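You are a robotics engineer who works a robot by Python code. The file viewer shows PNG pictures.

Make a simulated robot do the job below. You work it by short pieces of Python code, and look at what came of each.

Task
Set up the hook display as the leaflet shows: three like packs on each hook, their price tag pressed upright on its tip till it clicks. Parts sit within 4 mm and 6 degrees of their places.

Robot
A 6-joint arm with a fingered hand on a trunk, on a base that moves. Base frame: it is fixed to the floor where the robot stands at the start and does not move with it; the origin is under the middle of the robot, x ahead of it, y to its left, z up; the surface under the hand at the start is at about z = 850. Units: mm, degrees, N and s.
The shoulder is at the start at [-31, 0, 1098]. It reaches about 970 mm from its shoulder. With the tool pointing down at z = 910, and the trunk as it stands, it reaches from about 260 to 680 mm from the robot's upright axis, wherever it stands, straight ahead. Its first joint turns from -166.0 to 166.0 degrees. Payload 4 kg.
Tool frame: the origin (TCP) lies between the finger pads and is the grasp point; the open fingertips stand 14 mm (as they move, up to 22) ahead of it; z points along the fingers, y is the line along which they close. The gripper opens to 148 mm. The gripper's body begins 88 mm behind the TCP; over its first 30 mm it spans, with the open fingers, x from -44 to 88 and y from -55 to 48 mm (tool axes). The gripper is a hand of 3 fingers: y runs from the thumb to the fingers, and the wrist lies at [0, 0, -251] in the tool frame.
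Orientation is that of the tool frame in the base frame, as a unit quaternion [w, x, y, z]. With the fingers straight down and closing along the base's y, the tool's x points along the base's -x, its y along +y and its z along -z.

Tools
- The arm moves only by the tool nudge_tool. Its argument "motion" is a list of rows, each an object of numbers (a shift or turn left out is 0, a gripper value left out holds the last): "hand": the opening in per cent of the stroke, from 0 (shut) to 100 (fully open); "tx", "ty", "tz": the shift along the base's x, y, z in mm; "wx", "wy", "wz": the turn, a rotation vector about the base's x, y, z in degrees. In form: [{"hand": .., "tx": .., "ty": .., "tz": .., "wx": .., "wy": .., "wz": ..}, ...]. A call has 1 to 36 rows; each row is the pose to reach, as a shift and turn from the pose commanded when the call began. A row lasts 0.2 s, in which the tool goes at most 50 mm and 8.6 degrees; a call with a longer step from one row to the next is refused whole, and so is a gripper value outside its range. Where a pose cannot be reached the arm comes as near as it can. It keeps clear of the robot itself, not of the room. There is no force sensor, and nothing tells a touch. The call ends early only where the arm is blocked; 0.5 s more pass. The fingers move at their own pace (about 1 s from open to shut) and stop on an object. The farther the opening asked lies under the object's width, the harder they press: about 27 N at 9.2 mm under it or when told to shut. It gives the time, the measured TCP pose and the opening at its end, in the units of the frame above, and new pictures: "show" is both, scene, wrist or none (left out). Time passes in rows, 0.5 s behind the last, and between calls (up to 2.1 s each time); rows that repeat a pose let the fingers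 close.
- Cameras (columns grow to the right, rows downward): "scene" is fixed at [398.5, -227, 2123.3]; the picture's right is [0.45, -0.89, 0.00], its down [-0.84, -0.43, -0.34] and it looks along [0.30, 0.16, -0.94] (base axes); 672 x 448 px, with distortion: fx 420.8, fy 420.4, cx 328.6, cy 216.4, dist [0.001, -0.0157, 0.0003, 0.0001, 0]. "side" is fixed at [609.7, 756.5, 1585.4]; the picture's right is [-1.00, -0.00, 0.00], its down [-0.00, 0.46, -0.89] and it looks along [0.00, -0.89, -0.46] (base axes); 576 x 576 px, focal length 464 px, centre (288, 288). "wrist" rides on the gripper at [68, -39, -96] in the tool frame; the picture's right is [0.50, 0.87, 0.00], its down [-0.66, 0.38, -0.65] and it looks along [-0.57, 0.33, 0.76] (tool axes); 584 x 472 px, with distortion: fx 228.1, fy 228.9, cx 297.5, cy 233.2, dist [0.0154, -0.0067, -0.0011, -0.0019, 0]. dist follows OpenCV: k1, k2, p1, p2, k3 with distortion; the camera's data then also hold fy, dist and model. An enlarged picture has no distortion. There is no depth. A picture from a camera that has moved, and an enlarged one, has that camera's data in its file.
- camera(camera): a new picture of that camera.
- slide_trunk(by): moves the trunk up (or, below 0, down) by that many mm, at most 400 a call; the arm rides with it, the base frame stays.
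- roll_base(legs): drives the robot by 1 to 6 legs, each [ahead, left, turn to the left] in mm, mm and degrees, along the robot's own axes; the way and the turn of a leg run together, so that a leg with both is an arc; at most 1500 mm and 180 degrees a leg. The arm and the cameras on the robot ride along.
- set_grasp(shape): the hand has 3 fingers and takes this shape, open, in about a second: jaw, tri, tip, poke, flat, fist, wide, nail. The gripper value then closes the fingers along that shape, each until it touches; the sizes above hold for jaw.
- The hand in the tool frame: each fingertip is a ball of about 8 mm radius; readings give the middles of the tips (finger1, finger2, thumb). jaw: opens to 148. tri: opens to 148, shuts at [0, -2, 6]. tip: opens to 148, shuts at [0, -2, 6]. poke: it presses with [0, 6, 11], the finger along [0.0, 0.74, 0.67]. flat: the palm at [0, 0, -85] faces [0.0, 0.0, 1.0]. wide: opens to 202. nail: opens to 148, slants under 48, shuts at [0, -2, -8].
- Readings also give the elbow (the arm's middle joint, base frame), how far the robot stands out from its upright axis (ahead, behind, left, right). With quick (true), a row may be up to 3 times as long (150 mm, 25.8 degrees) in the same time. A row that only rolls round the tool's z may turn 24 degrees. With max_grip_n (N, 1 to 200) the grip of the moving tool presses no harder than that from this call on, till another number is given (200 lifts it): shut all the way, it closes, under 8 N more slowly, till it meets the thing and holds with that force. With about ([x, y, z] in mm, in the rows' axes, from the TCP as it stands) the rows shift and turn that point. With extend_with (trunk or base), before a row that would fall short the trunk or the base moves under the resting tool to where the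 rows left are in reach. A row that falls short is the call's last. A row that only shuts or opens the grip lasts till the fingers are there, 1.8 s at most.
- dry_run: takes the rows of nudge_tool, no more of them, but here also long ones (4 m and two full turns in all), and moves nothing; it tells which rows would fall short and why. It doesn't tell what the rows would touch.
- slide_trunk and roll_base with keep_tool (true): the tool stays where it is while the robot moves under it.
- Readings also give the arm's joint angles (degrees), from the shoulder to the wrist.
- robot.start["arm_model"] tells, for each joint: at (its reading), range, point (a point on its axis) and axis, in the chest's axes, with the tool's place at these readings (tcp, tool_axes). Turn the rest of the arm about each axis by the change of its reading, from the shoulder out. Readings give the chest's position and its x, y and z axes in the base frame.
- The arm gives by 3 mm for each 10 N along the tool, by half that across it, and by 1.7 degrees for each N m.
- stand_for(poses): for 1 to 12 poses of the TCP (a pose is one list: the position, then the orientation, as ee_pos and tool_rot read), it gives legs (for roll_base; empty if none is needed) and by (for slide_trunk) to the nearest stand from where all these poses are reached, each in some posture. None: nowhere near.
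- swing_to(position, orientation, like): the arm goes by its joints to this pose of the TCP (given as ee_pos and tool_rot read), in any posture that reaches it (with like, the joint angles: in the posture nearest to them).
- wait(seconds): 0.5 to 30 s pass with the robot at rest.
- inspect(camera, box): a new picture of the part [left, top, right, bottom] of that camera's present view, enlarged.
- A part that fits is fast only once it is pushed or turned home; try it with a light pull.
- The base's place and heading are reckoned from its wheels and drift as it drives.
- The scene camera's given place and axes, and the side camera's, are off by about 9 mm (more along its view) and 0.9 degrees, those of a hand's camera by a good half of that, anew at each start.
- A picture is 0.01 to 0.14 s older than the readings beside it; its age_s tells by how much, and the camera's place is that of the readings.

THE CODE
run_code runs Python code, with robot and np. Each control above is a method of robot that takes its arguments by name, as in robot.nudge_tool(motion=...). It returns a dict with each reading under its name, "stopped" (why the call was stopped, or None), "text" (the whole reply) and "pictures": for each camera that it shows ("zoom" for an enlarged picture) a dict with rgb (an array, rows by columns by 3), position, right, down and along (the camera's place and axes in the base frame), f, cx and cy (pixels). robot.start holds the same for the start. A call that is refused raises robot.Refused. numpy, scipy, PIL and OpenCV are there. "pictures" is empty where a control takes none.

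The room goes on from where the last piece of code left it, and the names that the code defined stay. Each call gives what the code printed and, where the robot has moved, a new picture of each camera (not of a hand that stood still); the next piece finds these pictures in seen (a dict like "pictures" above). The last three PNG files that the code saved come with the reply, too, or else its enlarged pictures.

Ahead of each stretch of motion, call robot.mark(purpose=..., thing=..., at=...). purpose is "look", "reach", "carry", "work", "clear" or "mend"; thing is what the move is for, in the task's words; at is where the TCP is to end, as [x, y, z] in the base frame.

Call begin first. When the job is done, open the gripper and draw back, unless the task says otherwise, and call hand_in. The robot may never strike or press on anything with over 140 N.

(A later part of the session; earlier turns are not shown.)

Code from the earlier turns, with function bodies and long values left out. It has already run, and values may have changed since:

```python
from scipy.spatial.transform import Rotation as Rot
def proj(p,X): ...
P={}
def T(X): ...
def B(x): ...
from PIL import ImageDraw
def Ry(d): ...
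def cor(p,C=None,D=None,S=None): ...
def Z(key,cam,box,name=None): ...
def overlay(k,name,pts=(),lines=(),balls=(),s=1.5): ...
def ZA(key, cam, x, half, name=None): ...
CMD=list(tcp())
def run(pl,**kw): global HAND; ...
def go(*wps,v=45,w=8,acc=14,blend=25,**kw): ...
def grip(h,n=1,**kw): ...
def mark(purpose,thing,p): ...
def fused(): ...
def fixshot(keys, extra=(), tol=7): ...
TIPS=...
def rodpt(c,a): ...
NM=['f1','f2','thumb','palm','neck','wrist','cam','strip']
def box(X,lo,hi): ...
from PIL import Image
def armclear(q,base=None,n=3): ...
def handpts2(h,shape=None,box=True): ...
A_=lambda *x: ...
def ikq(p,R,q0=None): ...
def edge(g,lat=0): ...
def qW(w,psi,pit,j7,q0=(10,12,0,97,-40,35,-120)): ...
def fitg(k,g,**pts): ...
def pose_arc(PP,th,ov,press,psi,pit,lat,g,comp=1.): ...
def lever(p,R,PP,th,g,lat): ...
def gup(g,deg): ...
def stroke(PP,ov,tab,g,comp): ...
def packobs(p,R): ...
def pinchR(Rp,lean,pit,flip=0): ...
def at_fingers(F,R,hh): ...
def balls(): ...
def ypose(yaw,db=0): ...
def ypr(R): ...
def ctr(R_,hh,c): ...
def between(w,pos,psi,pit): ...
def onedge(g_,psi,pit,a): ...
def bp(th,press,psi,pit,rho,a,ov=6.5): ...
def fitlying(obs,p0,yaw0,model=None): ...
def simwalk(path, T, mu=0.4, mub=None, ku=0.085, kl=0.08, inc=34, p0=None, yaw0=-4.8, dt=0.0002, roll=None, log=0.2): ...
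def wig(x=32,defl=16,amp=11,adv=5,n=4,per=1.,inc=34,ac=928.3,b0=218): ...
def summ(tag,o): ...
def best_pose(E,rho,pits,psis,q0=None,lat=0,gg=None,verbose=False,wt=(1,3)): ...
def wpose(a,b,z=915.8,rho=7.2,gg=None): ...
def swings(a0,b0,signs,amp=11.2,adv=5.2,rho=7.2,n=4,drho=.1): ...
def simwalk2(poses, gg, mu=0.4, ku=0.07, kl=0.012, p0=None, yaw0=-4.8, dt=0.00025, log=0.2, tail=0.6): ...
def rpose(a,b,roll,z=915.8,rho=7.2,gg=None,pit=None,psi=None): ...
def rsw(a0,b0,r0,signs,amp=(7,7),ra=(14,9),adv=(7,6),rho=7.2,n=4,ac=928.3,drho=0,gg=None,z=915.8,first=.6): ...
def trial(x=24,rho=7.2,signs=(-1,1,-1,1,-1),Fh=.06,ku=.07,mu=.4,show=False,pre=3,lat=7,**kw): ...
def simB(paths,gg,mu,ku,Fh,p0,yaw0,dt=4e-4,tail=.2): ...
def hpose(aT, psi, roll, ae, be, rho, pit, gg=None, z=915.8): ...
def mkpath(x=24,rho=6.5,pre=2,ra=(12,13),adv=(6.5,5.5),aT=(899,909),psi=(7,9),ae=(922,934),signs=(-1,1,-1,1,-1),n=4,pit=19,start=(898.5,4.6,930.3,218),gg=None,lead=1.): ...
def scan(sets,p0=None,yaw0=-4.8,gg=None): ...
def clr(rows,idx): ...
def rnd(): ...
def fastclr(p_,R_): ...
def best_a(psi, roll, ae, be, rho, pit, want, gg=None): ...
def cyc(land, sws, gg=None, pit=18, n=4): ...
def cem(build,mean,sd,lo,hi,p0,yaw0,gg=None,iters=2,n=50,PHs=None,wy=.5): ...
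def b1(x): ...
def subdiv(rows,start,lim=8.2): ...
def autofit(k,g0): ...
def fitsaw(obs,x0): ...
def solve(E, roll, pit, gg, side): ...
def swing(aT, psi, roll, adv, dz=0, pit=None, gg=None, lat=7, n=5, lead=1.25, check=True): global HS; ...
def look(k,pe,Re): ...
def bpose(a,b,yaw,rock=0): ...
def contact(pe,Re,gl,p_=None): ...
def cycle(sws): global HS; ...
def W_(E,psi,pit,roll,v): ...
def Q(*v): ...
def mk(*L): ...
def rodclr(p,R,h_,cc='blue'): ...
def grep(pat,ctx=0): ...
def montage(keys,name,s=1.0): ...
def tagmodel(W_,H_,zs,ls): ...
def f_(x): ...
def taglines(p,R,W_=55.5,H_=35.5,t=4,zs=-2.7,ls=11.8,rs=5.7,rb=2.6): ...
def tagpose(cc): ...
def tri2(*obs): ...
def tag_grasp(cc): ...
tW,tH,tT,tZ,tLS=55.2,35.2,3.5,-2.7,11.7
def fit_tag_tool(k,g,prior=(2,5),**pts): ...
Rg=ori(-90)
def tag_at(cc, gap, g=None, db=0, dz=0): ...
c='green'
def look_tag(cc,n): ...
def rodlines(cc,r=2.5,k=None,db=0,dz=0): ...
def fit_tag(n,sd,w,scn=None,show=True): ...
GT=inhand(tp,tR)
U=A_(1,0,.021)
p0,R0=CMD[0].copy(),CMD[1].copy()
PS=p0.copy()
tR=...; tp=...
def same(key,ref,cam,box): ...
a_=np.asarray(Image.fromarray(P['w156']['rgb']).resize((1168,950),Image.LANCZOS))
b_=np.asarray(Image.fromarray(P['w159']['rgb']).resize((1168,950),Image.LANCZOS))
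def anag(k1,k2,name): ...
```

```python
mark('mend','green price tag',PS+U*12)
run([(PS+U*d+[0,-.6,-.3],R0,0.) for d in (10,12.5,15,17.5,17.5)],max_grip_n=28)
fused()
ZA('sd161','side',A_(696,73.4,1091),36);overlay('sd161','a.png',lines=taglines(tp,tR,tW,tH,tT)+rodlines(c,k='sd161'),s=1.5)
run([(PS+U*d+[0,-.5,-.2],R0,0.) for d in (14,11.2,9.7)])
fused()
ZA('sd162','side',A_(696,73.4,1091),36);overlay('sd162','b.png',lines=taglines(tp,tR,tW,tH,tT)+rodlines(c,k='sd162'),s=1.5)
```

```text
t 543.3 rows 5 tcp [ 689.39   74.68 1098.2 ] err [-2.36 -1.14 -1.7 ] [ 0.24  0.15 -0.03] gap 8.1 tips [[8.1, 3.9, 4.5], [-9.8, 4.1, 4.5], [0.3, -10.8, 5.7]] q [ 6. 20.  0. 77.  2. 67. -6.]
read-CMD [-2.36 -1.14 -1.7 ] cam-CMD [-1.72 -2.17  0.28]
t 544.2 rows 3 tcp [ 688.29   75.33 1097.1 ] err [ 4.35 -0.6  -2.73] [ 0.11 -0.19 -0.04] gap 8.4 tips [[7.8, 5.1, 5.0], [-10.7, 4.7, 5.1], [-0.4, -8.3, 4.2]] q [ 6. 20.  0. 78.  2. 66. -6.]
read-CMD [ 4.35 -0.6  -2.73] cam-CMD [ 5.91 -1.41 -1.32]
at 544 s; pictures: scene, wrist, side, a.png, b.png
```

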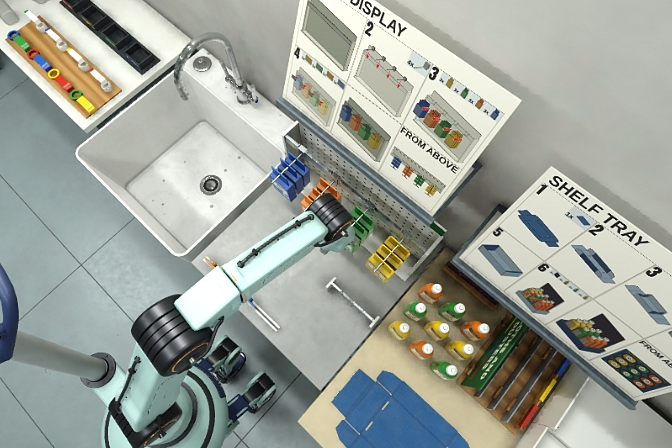

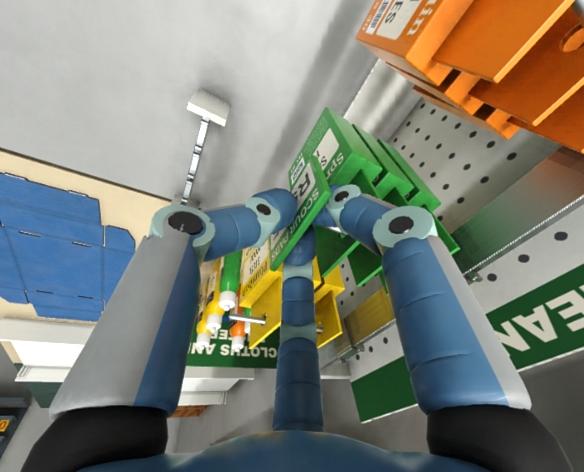

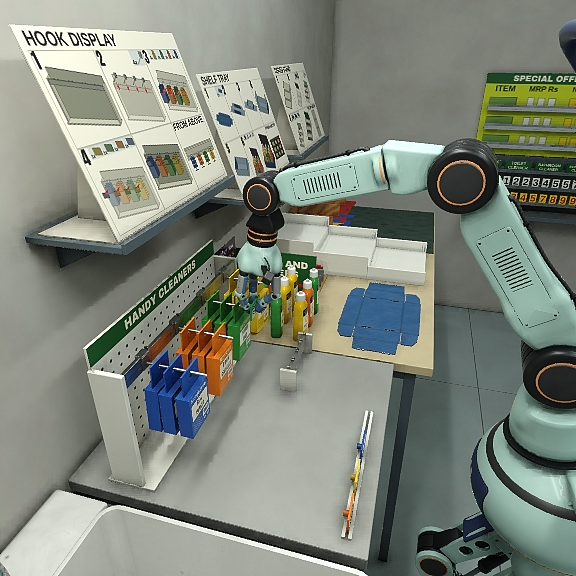

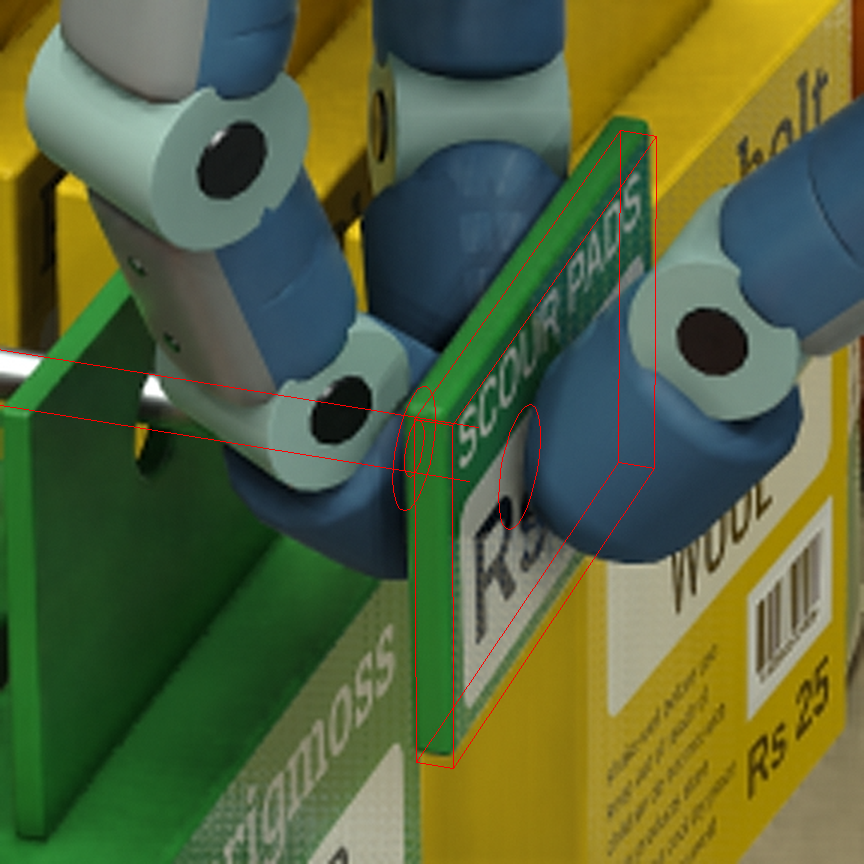

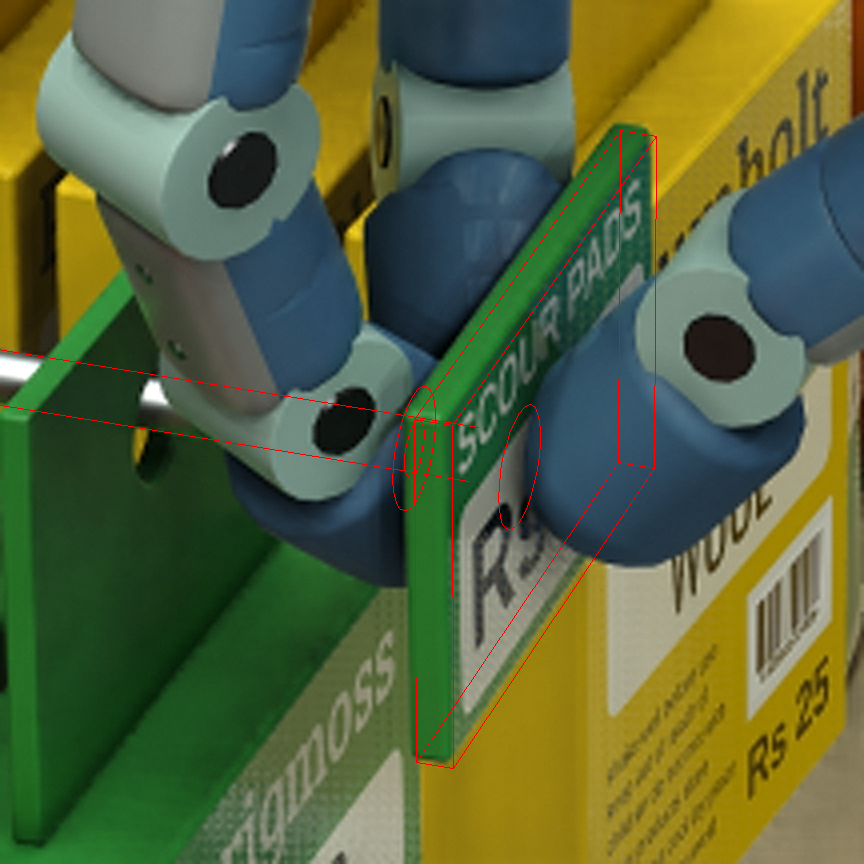

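```python
def tagobs(p,R):
    def f(X):
        Y=(X-p)@R;pl_=box(Y,[-tT/2,-tW/2,-tH/2],[tT/2,tW/2,tH/2])
        rr=np.hypot(Y[:,1],Y[:,2]-tZ)-5.8;ax=np.maximum(Y[:,0]-tLS,-Y[:,0]);so=np.where((rr>0)&(ax>0),np.hypot(rr,ax),np.maximum(rr,ax));return np.minimum(pl_,so)
    return f
def clr(p,R,h_,f):
    S=handpts2(h_);X=p+S[:,:3]@R.T;d=f(X)-S[:,3];i=d.argmin();return round(float(d[i]),1),NM[int(S[i,4])]
pa=A_(688.2,74.6,1097.6)
REL=[((0,0,0),6),((.3,0,.5),18),((1,0,6),18),((1,0,16),18),((0,0,28),18),((-6,0,38),20),((-30,0,42),20)]
for d,h_ in REL: print(d,h_,clr(pa+d,R0,h_,tagobs(tp,tR)),clr(pa+d,R0,h_,packobs(A_(720,73.4,1087),np.eye(3))))
```

```text
(0, 0, 0) 6 (-4.1, 'f2') (10.3, 'f1')
(0.3, 0, 0.5) 18 (3.6, 'f2') (6.9, 'f1')
(1, 0, 6) 18 (4.5, 'f2') (7.6, 'f1')
(1, 0, 16) 18 (4.8, 'f2') (10.3, 'f1')
(0, 0, 28) 18 (8.7, 'f2') (17.8, 'f1')
(-6, 0, 38) 20 (14.7, 'f2') (28.8, 'f1')
(-30, 0, 42) 20 (20.9, 'f2') (49.5, 'f1')
at 544 s; pictures: none, as the robot has not moved
```

```python
def release_tag(cc,pn):
    R=CMD[1].copy();mark('clear',cc+' price tag',pn+[-8,0,40])
    run([(pn,R,8.),(pn+[.3,0,.6],R,18.),(pn+[1,0,6],R,18.),(pn+[1,0,16],R,18.),(pn+[0,0,29],R,18.),(pn+[-8,0,40],R,20.)])
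def reach_tag(cc,n,off=A_(-2.0,1.0,2.0)):
    pg,Rg=tag_grasp(cc);mark('reach',cc+' price tag',pg);p0=CMD[0].copy();pg=pg+off
    go((p0+[-55,(pg[1]-p0[1])*.15,-3],None,22),(pg+[45,(p0[1]-pg[1])*.12,125],Rg,22),(pg+[1.5,0,58],Rg,22,30),(pg+[1.,0,20],Rg,22,14),(pg+[.3,0,5],Rg,22,7),(pg,Rg,22,3),v=45,acc=11,blend=40)
    f=fused();L=taglines(*tagpose(cc),tW,tH,tT)
    Z('w%d'%n,'wrist',[190,110,410,290]);overlay('w%d'%n,'b.png',lines=L,s=2)
    ZA('sd%d'%n,'side',tagpose(cc)[0]+[0,0,5],45);overlay('sd%d'%n,'a.png',lines=L,balls=balls(),s=1.5)
    return f
release_tag('green',PS+U*11.5+[0,-.5,-.2])
f=reach_tag('blue',163)
ZA('sdG','side',A_(700,73.4,1085),45,'c.png')
```

```text
t 546.4 rows 6 tcp [ 680.8    74.72 1138.9 ] err [ 3.06 -1.21 -0.97] [ 0.09 -0.03 -0.04] gap 29.9 tips [[20.4, 11.3, 5.5], [-18.6, 12.2, 5.5], [0.3, -22.2, 6.3]] q [ 7. 17.  0. 75.  2. 71. -6.]
t 550.6 rows 19 tcp [424.56 183.46 873.1 ] err [ 1.41 -1.03 -2.9 ] [ 0.25 -0.05 -0.08] gap 32.0 tips [[21.0, 12.1, 5.1], [-20.0, 12.1, 5.8], [0.5, -24.1, 5.8]] q [-10.  12.   0. 138.  -4.  21.  14.]
read-CMD [ 1.41 -1.03 -2.9 ] cam-CMD [ 2.45 -1.54 -2.36]
at 551 s; pictures: scene, wrist, side, b.png, a.png, c.png
```

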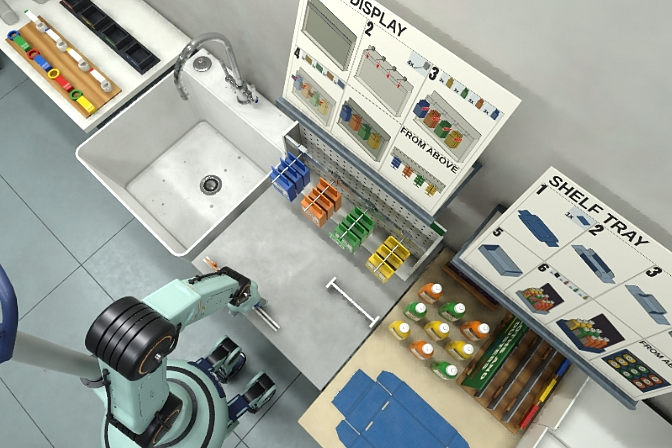

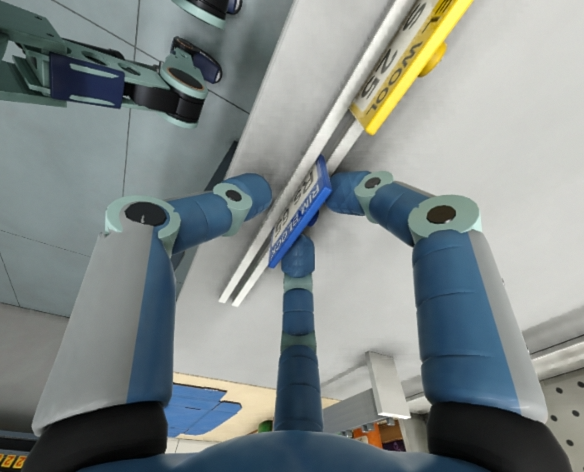

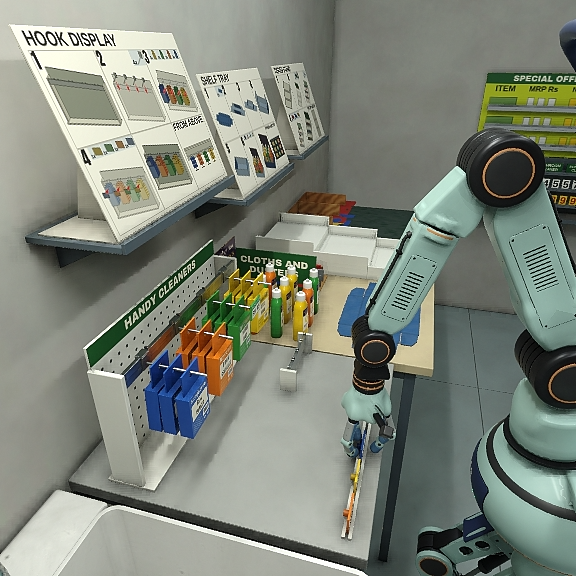

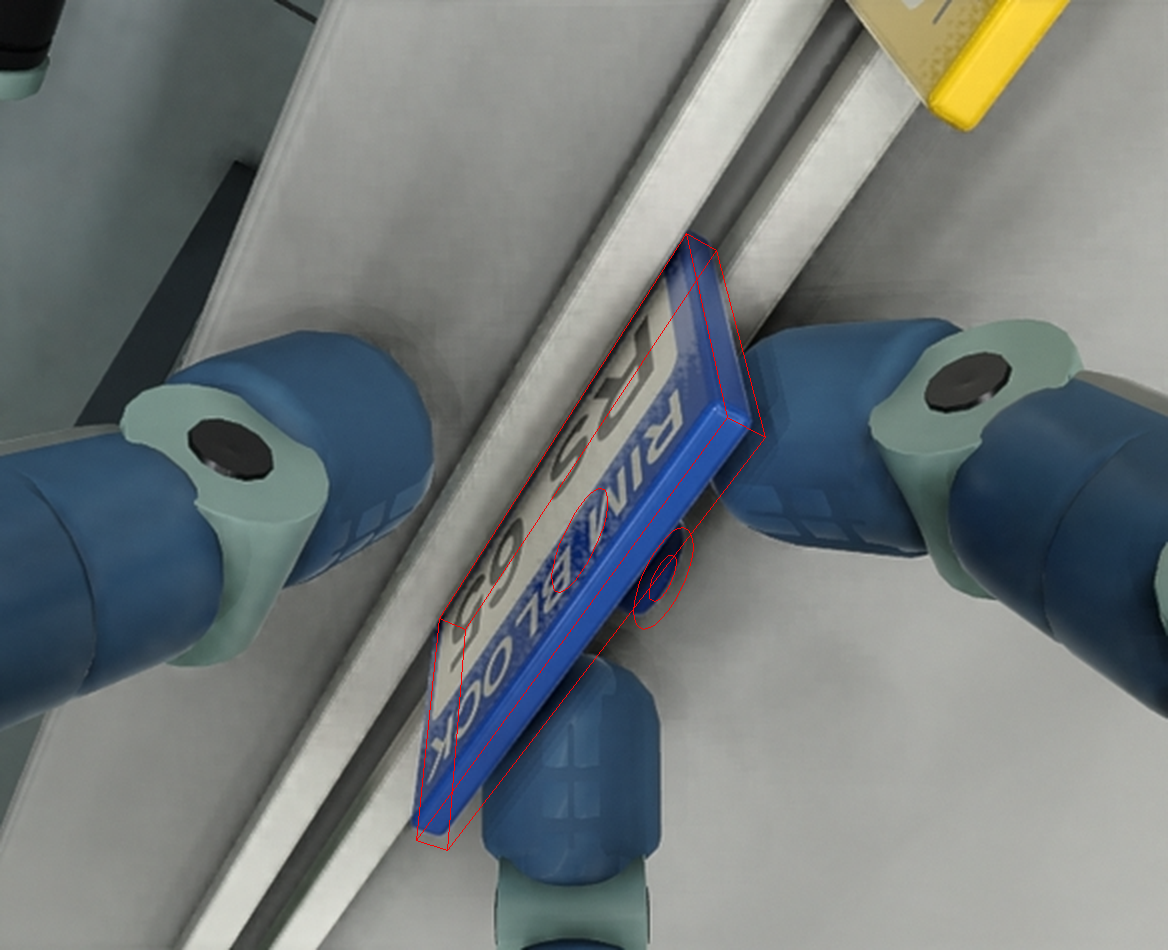

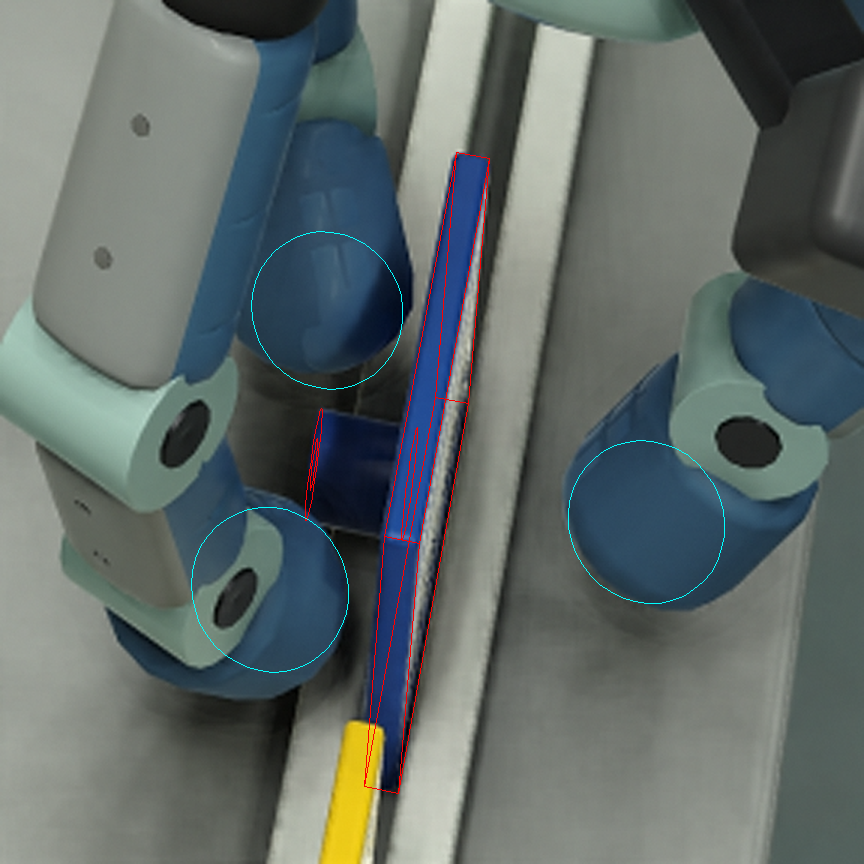

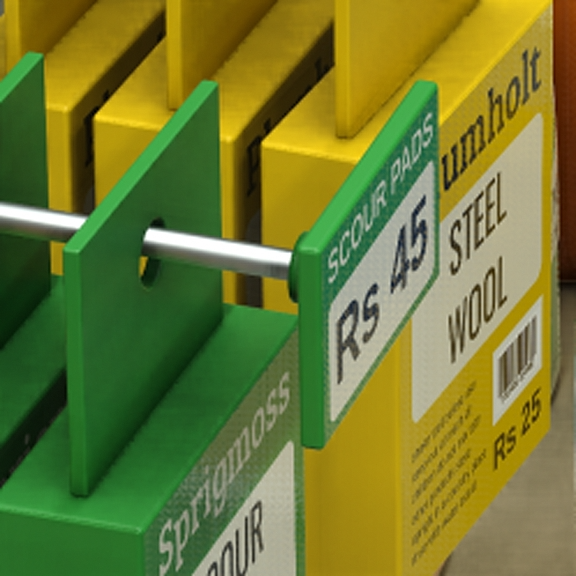

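```python
grip(0,n=3,max_grip_n=22)
Z('w164','wrist',[245,145,385,280],'b.png')
ims=[]
for cc in ['blue','orange','yellow']:
    ZA('tS'+cc,'side',TIPS[cc]+[8,0,0],16);ZA('tC'+cc,'scene',TIPS[cc]+[8,0,0],16)
    row=[overlay(k,'o.png',pts=[TIPS[cc]],lines=rodlines(cc,k=k),s=s_) for k,s_ in (('tS'+cc,.78),('tC'+cc,1))]
    ims.append(row)
m=Image.new('RGB',(449+672,449*3))
for i,row in enumerate(ims): m.paste(row[0],(0,449*i));m.paste(row[1],(449,449*i))
m.save('a.png')
ZA('scG','scene',A_(695,73.4,1090),40);overlay('scG','c.png',lines=taglines(tp,tR,tW,tH,tT),s=1.5)
```

```text
t 552.3 rows 3 tcp [424.97 183.05 873.2 ] err [ 1.83 -1.44 -2.8 ] [-0.09  0.07 -0.08] gap 8.5 tips [[10.8, 6.1, 5.0], [-7.8, 5.1, 4.4], [-0.6, -8.9, 5.0]] q [-10.  12.   0. 138.  -4.  21.  14.]
at 552 s; pictures: scene, wrist, side, o.png, a.png, c.png
```

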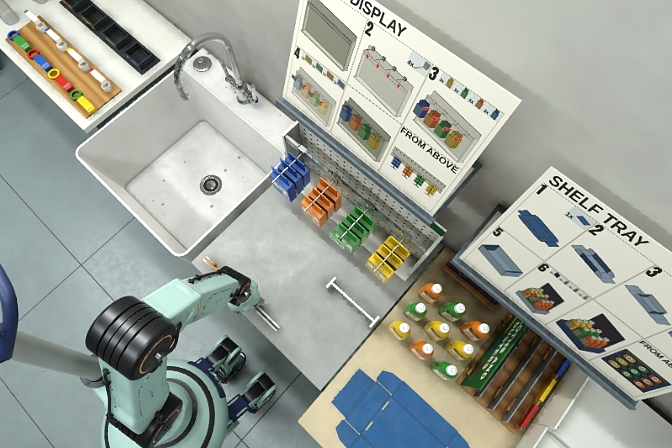

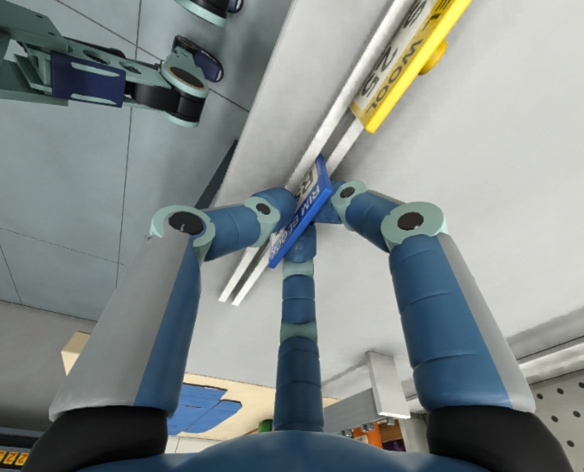

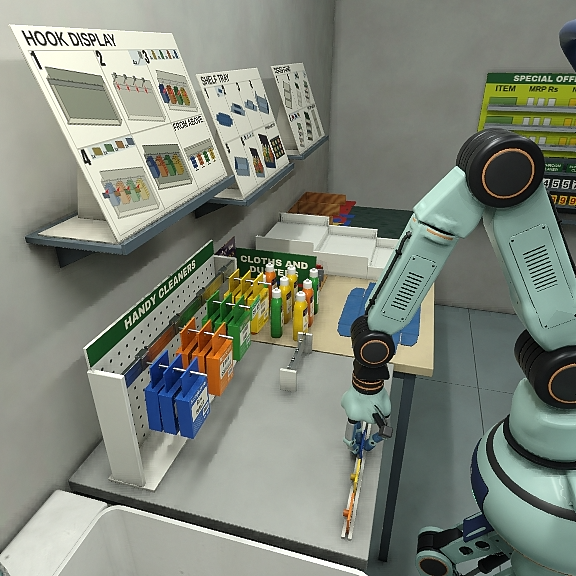

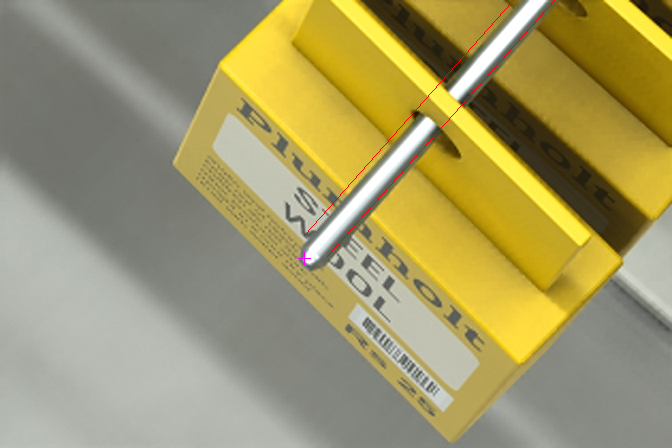

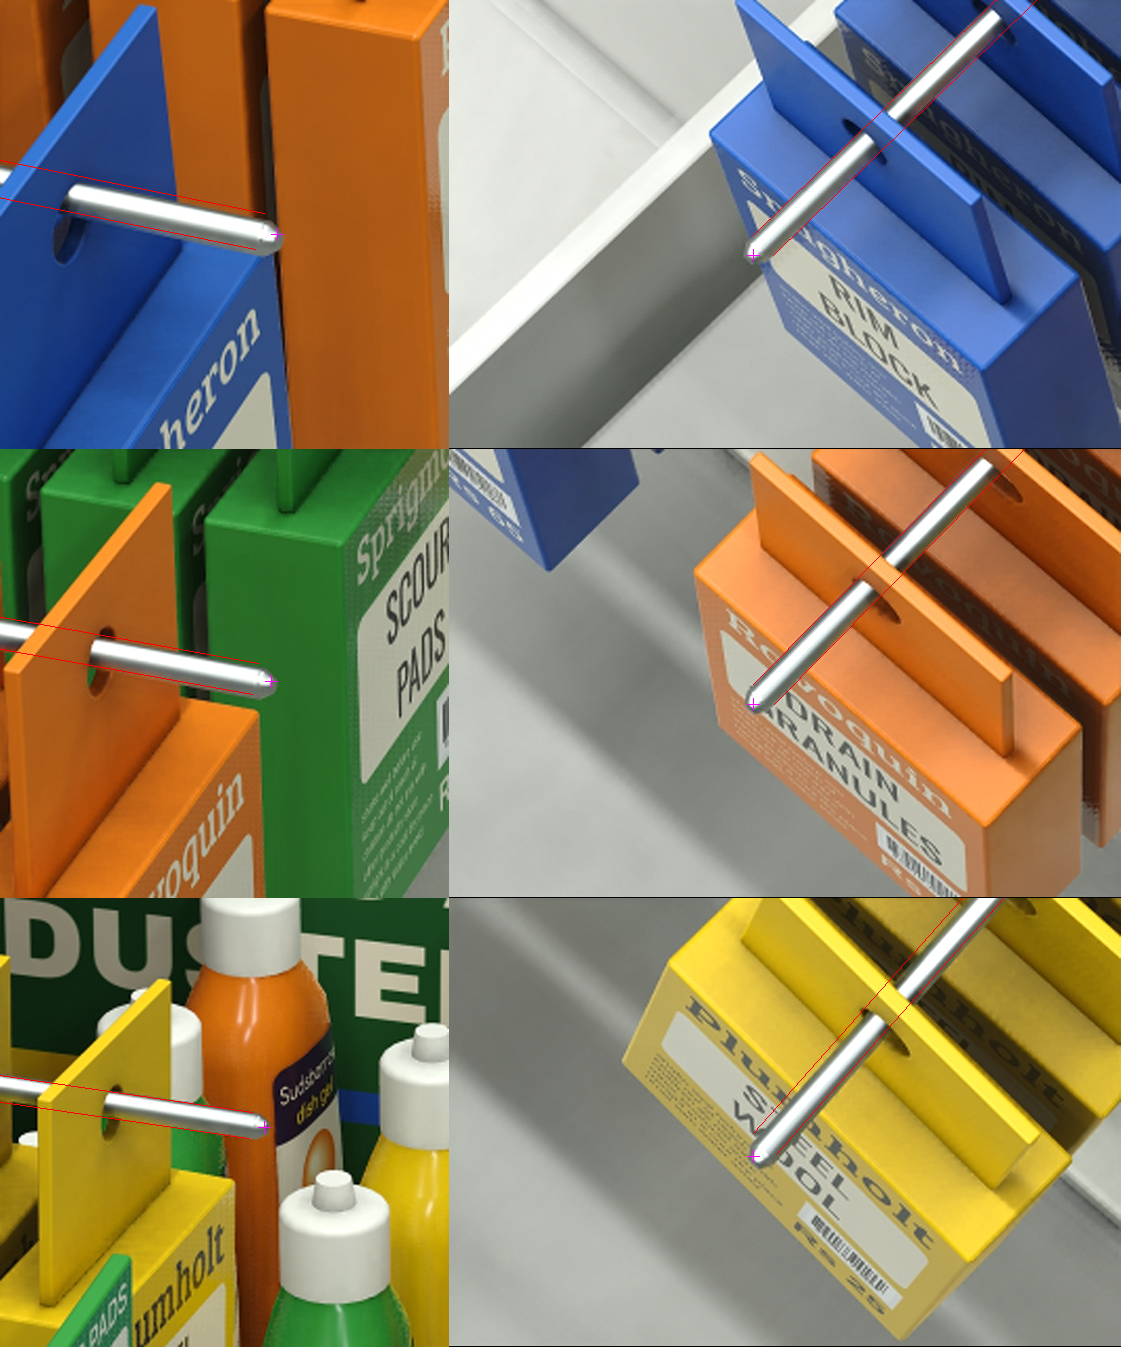

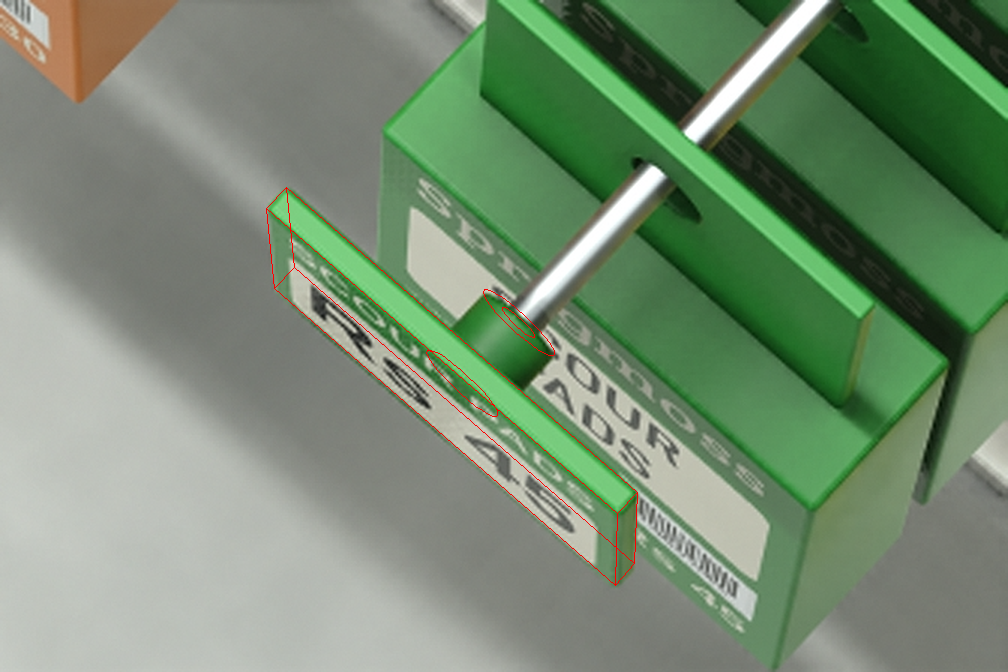

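```python
from scipy.ndimage import map_coordinates
def strip(k,cc,a0=684,a1=716,w=6,s=24):
    q=cor(P[k]);p0=rodpt(cc,700);v=T(q['position'])-p0;n=np.cross(v,A_(1,0,.021));n/=np.linalg.norm(n)
    aa=np.arange(a0,a1,1/s);ww=np.arange(-w,w,1/s)
    X=np.array([rodpt(cc,a) for a in aa])[None]+ww[:,None,None]*n
    uv=proj(q,B(X.reshape(-1,3)))-.5
    im=np.dstack([map_coordinates(q['rgb'][...,i].astype(float),[uv[:,1],uv[:,0]],order=3).reshape(len(ww),len(aa)) for i in range(3)]).clip(0,255).astype(np.uint8)
    im=Image.fromarray(im);d=ImageDraw.Draw(im)
    for x in (-2.5,2.5):
        for u in range(0,im.width,24): d.line([u,(x+w)*s,u+8,(x+w)*s],fill='red')
    u=(TIPS[cc][0]-a0)*s;d.line([u,0,u,40],fill='red');d.text((4,4),k+str(np.round(n,2)),fill='red');return im,n
m=Image.new('RGB',(768*2,288*3))
for i,cc in enumerate(['blue','orange','yellow']):
    for j,k in enumerate(['tS'+cc,'tC'+cc]):
        im,n=strip(k,cc);m.paste(im,(768*j,288*i));print(k,n)
m.save('a.png')
Image.fromarray(P['w164']['rgb']).resize((1168,950),Image.LANCZOS).save('b.png')
```

```text
tSblue [ 0.02  0.66 -0.75]
tCblue [-0.01  0.93  0.38]
tSorange [ 0.02  0.59 -0.81]
tCorange [-0.01  0.96  0.28]
tSyellow [ 0.02  0.47 -0.88]
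tCyellow [-0.    1.    0.06]
at 552 s; pictures: a.png, b.png
```

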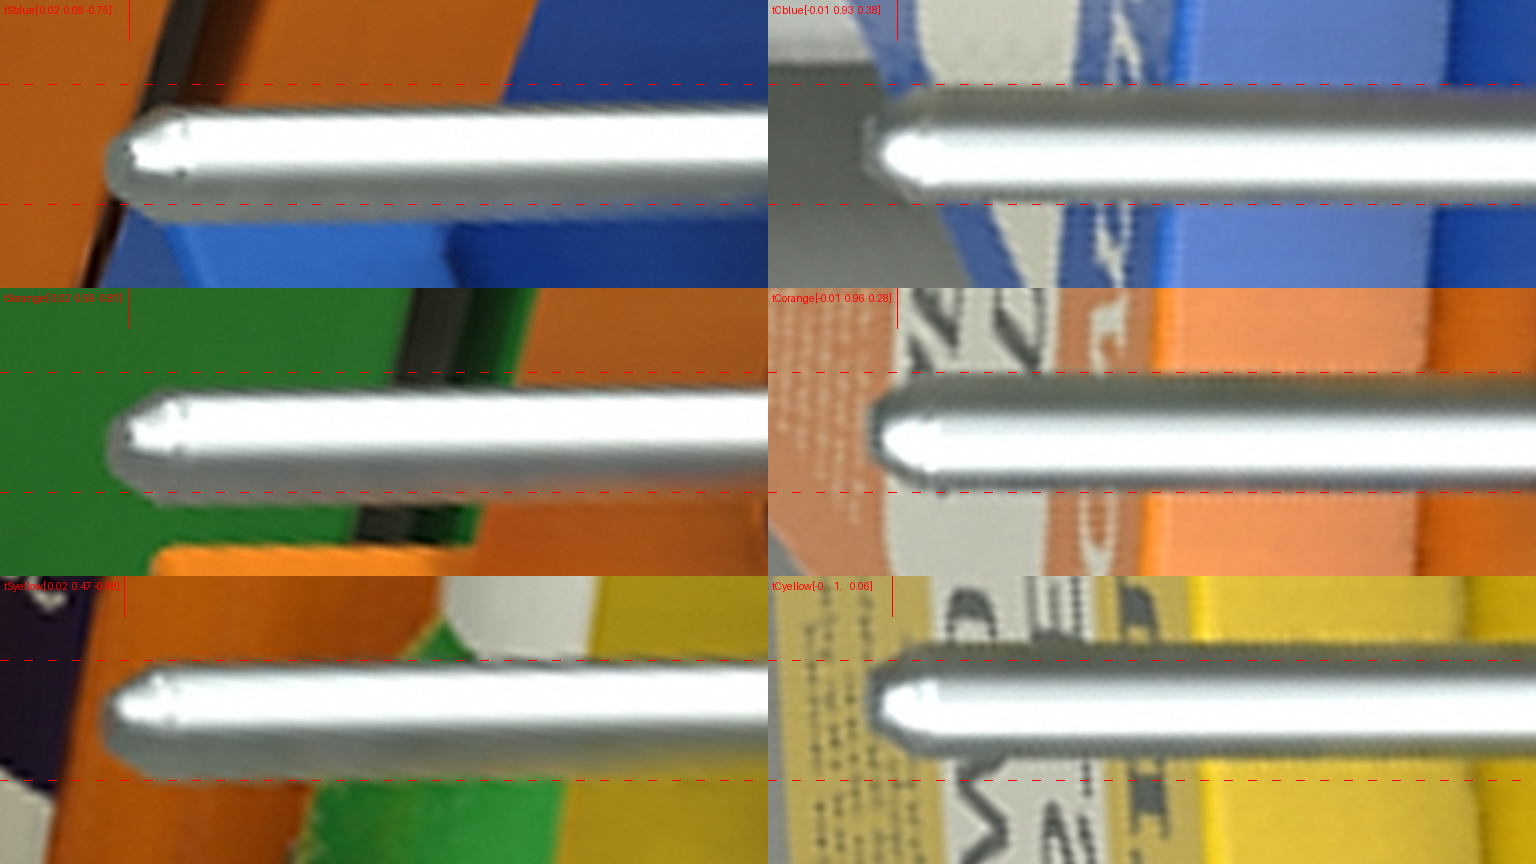

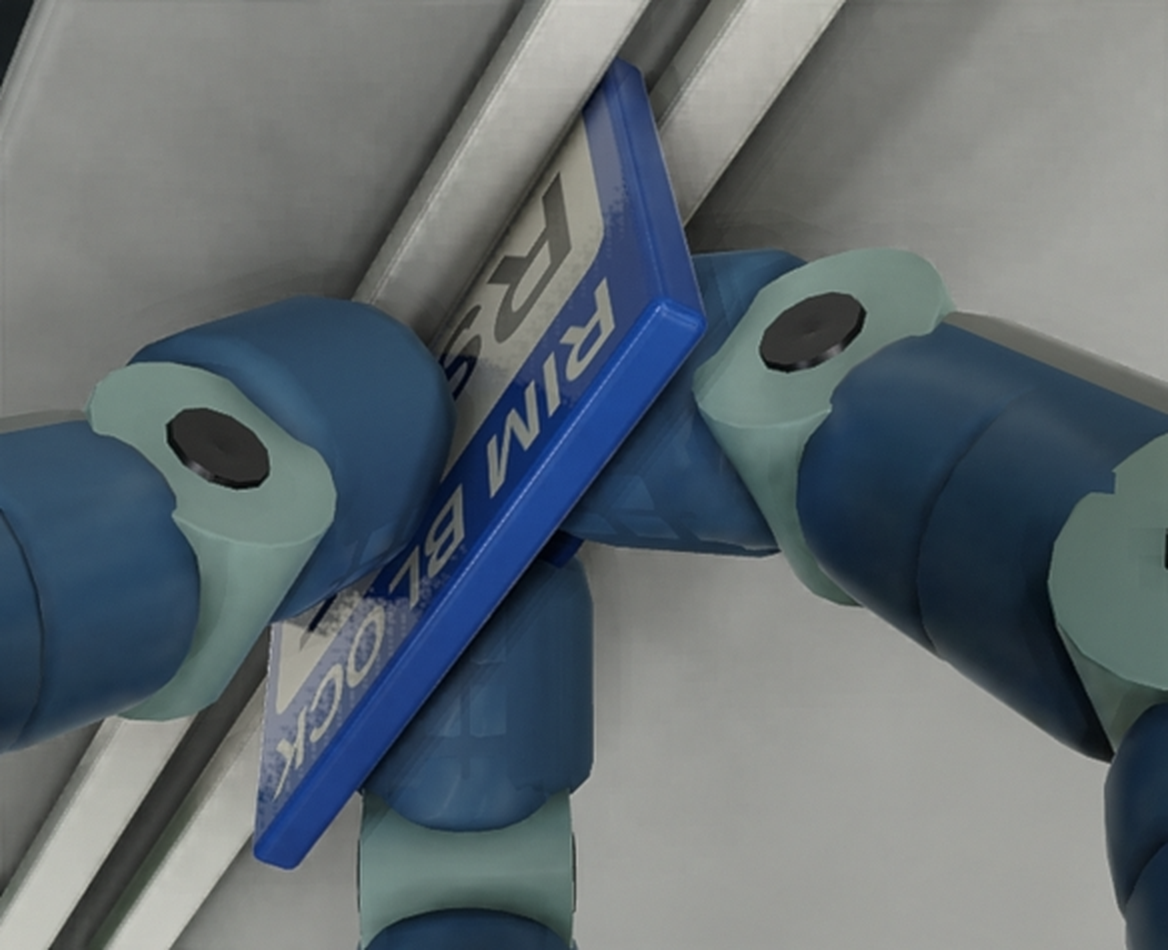

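```python
TIPS['blue']=TIPS['blue']+[0,.4,-.76];TIPS['orange']=TIPS['orange']+[0,.17,-.59];TIPS['yellow']=TIPS['yellow']+[0,-.75,-.4]
g0=(A_(-1,-2.4,7.5),Rg.T@Ry(3))
gGreen=fit_tag_tool('w155',g0,tFTL=(661,321),tRTL=(706,343),tFTR=(281,881),tRTR=(321,894),tFBL=(569,67));print(np.degrees(Rot.from_matrix(Rg@gGreen[1]).as_rotvec()))
gb=fit_tag_tool('w164',g0,tFTL=(659,296),tRTL=(707,320),tFTR=(253,855),tRTR=(291,870),tFBL=(608,55));print(np.degrees(Rot.from_matrix(Rg@gb[1]).as_rotvec()))
GTg=(GT[0].copy(),GT[1].copy());print('GT green',GTg[0],np.degrees(Rot.from_matrix(Rg@GTg[1]).as_rotvec()))
def carry_tag(cc,g,n,pitch=4.5,gap=6.):
    global GT,c
    c=cc;d=g[0]-gGreen[0];GT=(GTg[0]+A_(d[0],d[1]*.5,d[2]*.5),Rg.T@Ry(pitch))
    pt,Rt=tag_at(c,gap);mark('carry',cc+' price tag',tag_at(c,-8.4)[0]);p,R=CMD[0].copy(),CMD[1].copy();sb=np.sign(p[1]-pt[1])
    go((p+[0,0,16],R,0,8),(p+[15,-sb*4,60],R,0,30),(pt+[-70,(p[1]-pt[1])*.08,-12],Rt,0),(pt+[-22,0,0],Rt,0,25),(pt+[-6,0,0],Rt,0,8),(pt,Rt,0,3),v=45,acc=10,blend=25)
    fused();look_tag(c,n);fixshot(['w%db'%n])
c='blue';GT=GTg;p_,R_=tag_at('blue',-14);qq,e=ikq(p_,R_,Q(-18,25,70,-5,70,18))[:2];print(np.round(qq),e,armclear(qq,n=2))
carry_tag('blue',gb,165)
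```

```text
in hand [-1.1 -2.6  7.9] dx [-0.1 -0.2  0.4  2.9 -0.7 -2. ] rms 0.63 sd [0.2 0.2 0.4 0.4 0.3 0.3]
[-0.78  5.88  2.  ]
in hand [ 0.8 -3.2  7.6] dx [ 1.8 -0.8  0.1 -2.3  0.1 -0. ] rms 0.52 sd [0.2 0.2 0.3 0.4 0.3 0.2]
[0.13 0.71 0.01]
GT green [-3.44 -1.09  7.96] [-0.76  6.33  2.  ]
[-20.  26.   0.  69.  -5.  70.  23.] 2.226582734374193e-11 [(20.0, 'bracket', 'fore'), (80.1, 'shelf', 'wrist')]
t 556.2 rows 18 tcp [ 675.79  314.62 1097.5 ] err [ 3.5  -1.02 -1.25] [ 0.24  0.01 -0.09] gap 8.5 tips [[9.3, 7.1, 4.9], [-9.3, 5.1, 5.0], [0.0, -8.9, 3.9]] q [-20.  24.   0.  71.  -5.  71.  22.]
read-CMD [ 3.5  -1.02 -1.25] cam-CMD [ 4.01 -1.44  0.03]
w165b 13 [0.77 1.17]
shot [-0.89  0.01 -0.55 -0.04  0.13 -0.07] rms 0.3196953440911539
at 556 s; pictures: scene, wrist, side, a.png, b.png, c.png
```

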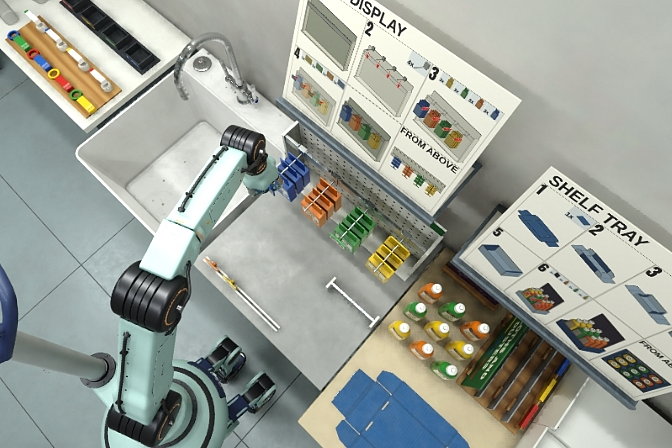

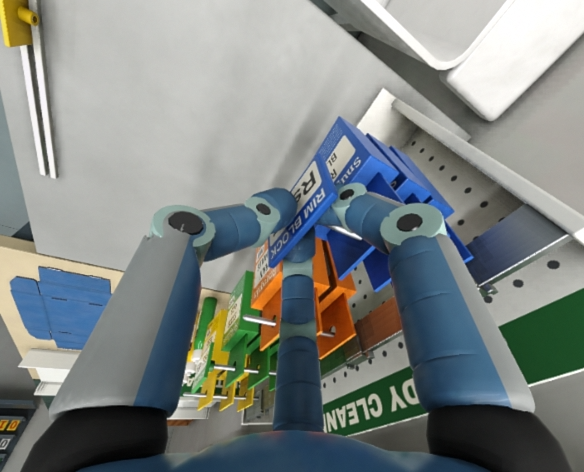

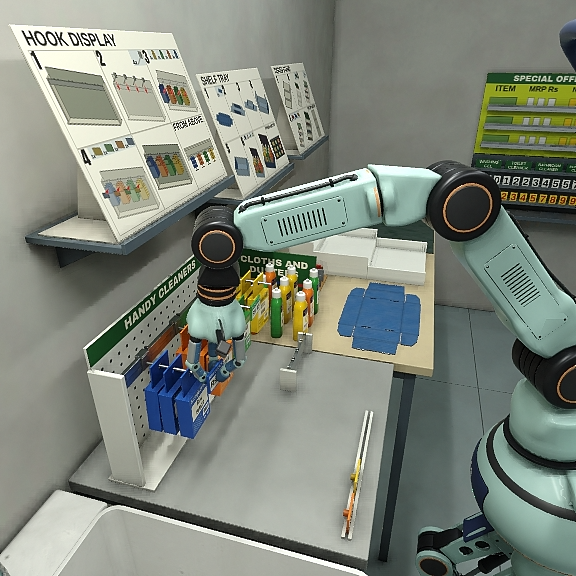

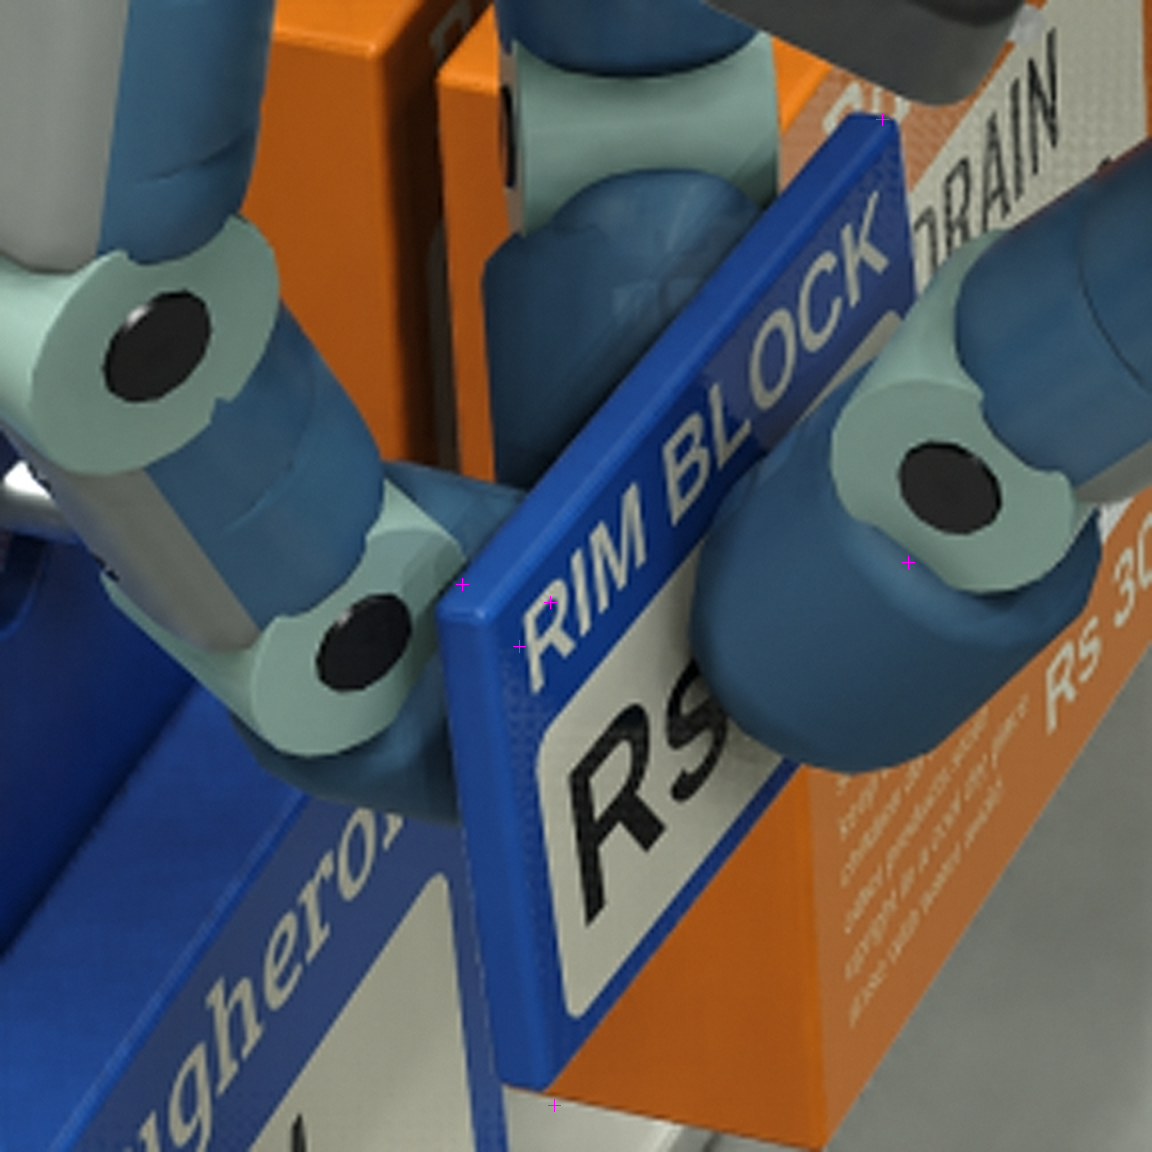

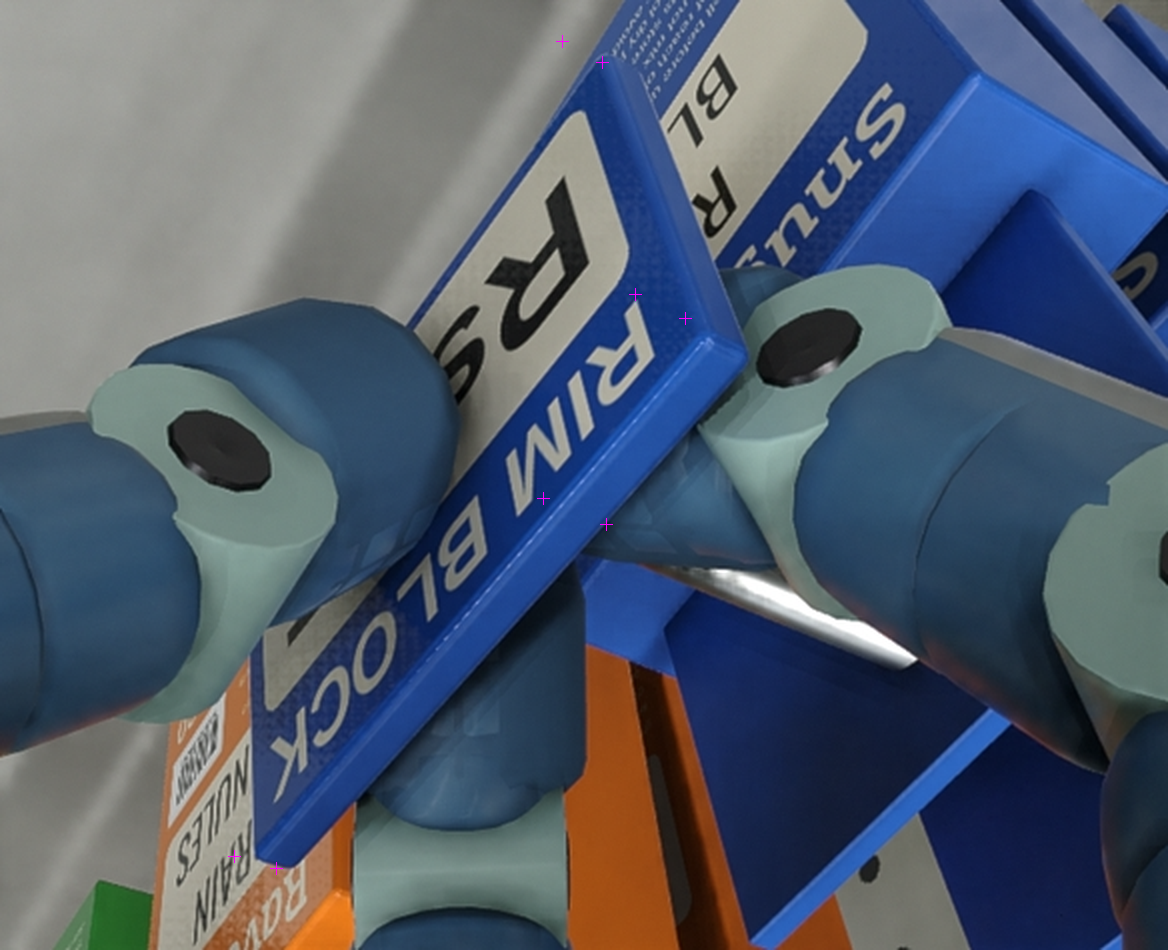

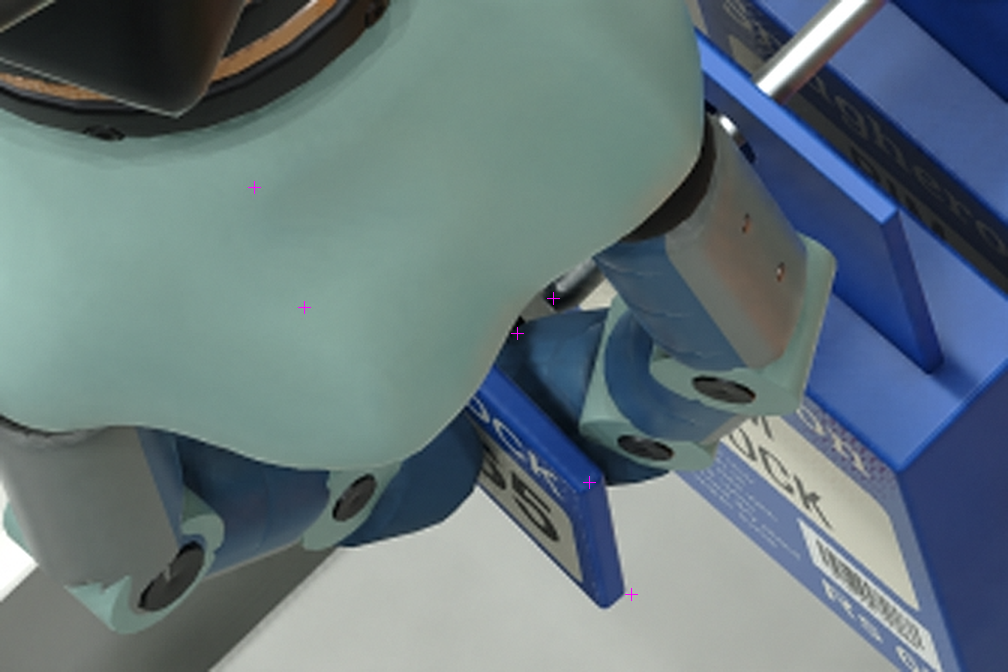

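```python
tp,tR=fit_tag(165,dict(TL=(464,611),TR=(873,116),BL=(524,1088)),dict(FTL=(705,338),RTL=(749,358),FTR=(255,854),RTR=(294,868),FBL=(604,51)),dict(TR=(596,484),FBR=(605,609),RBR=(625,591)))
```

```text
fit [ 672.6   314.34 1091.38] rot [ 1.95  2.29 -3.19] rms 1.048589942692624 sd [0.09 0.1  0.15 0.21 0.23 0.16]
SE [ 684.16  313.79 1088.2 ] - rod [ 0.   -0.31 -0.2 ] gap 5.237133800838933
at 556 s; pictures: a.png, b.png, c.png
```

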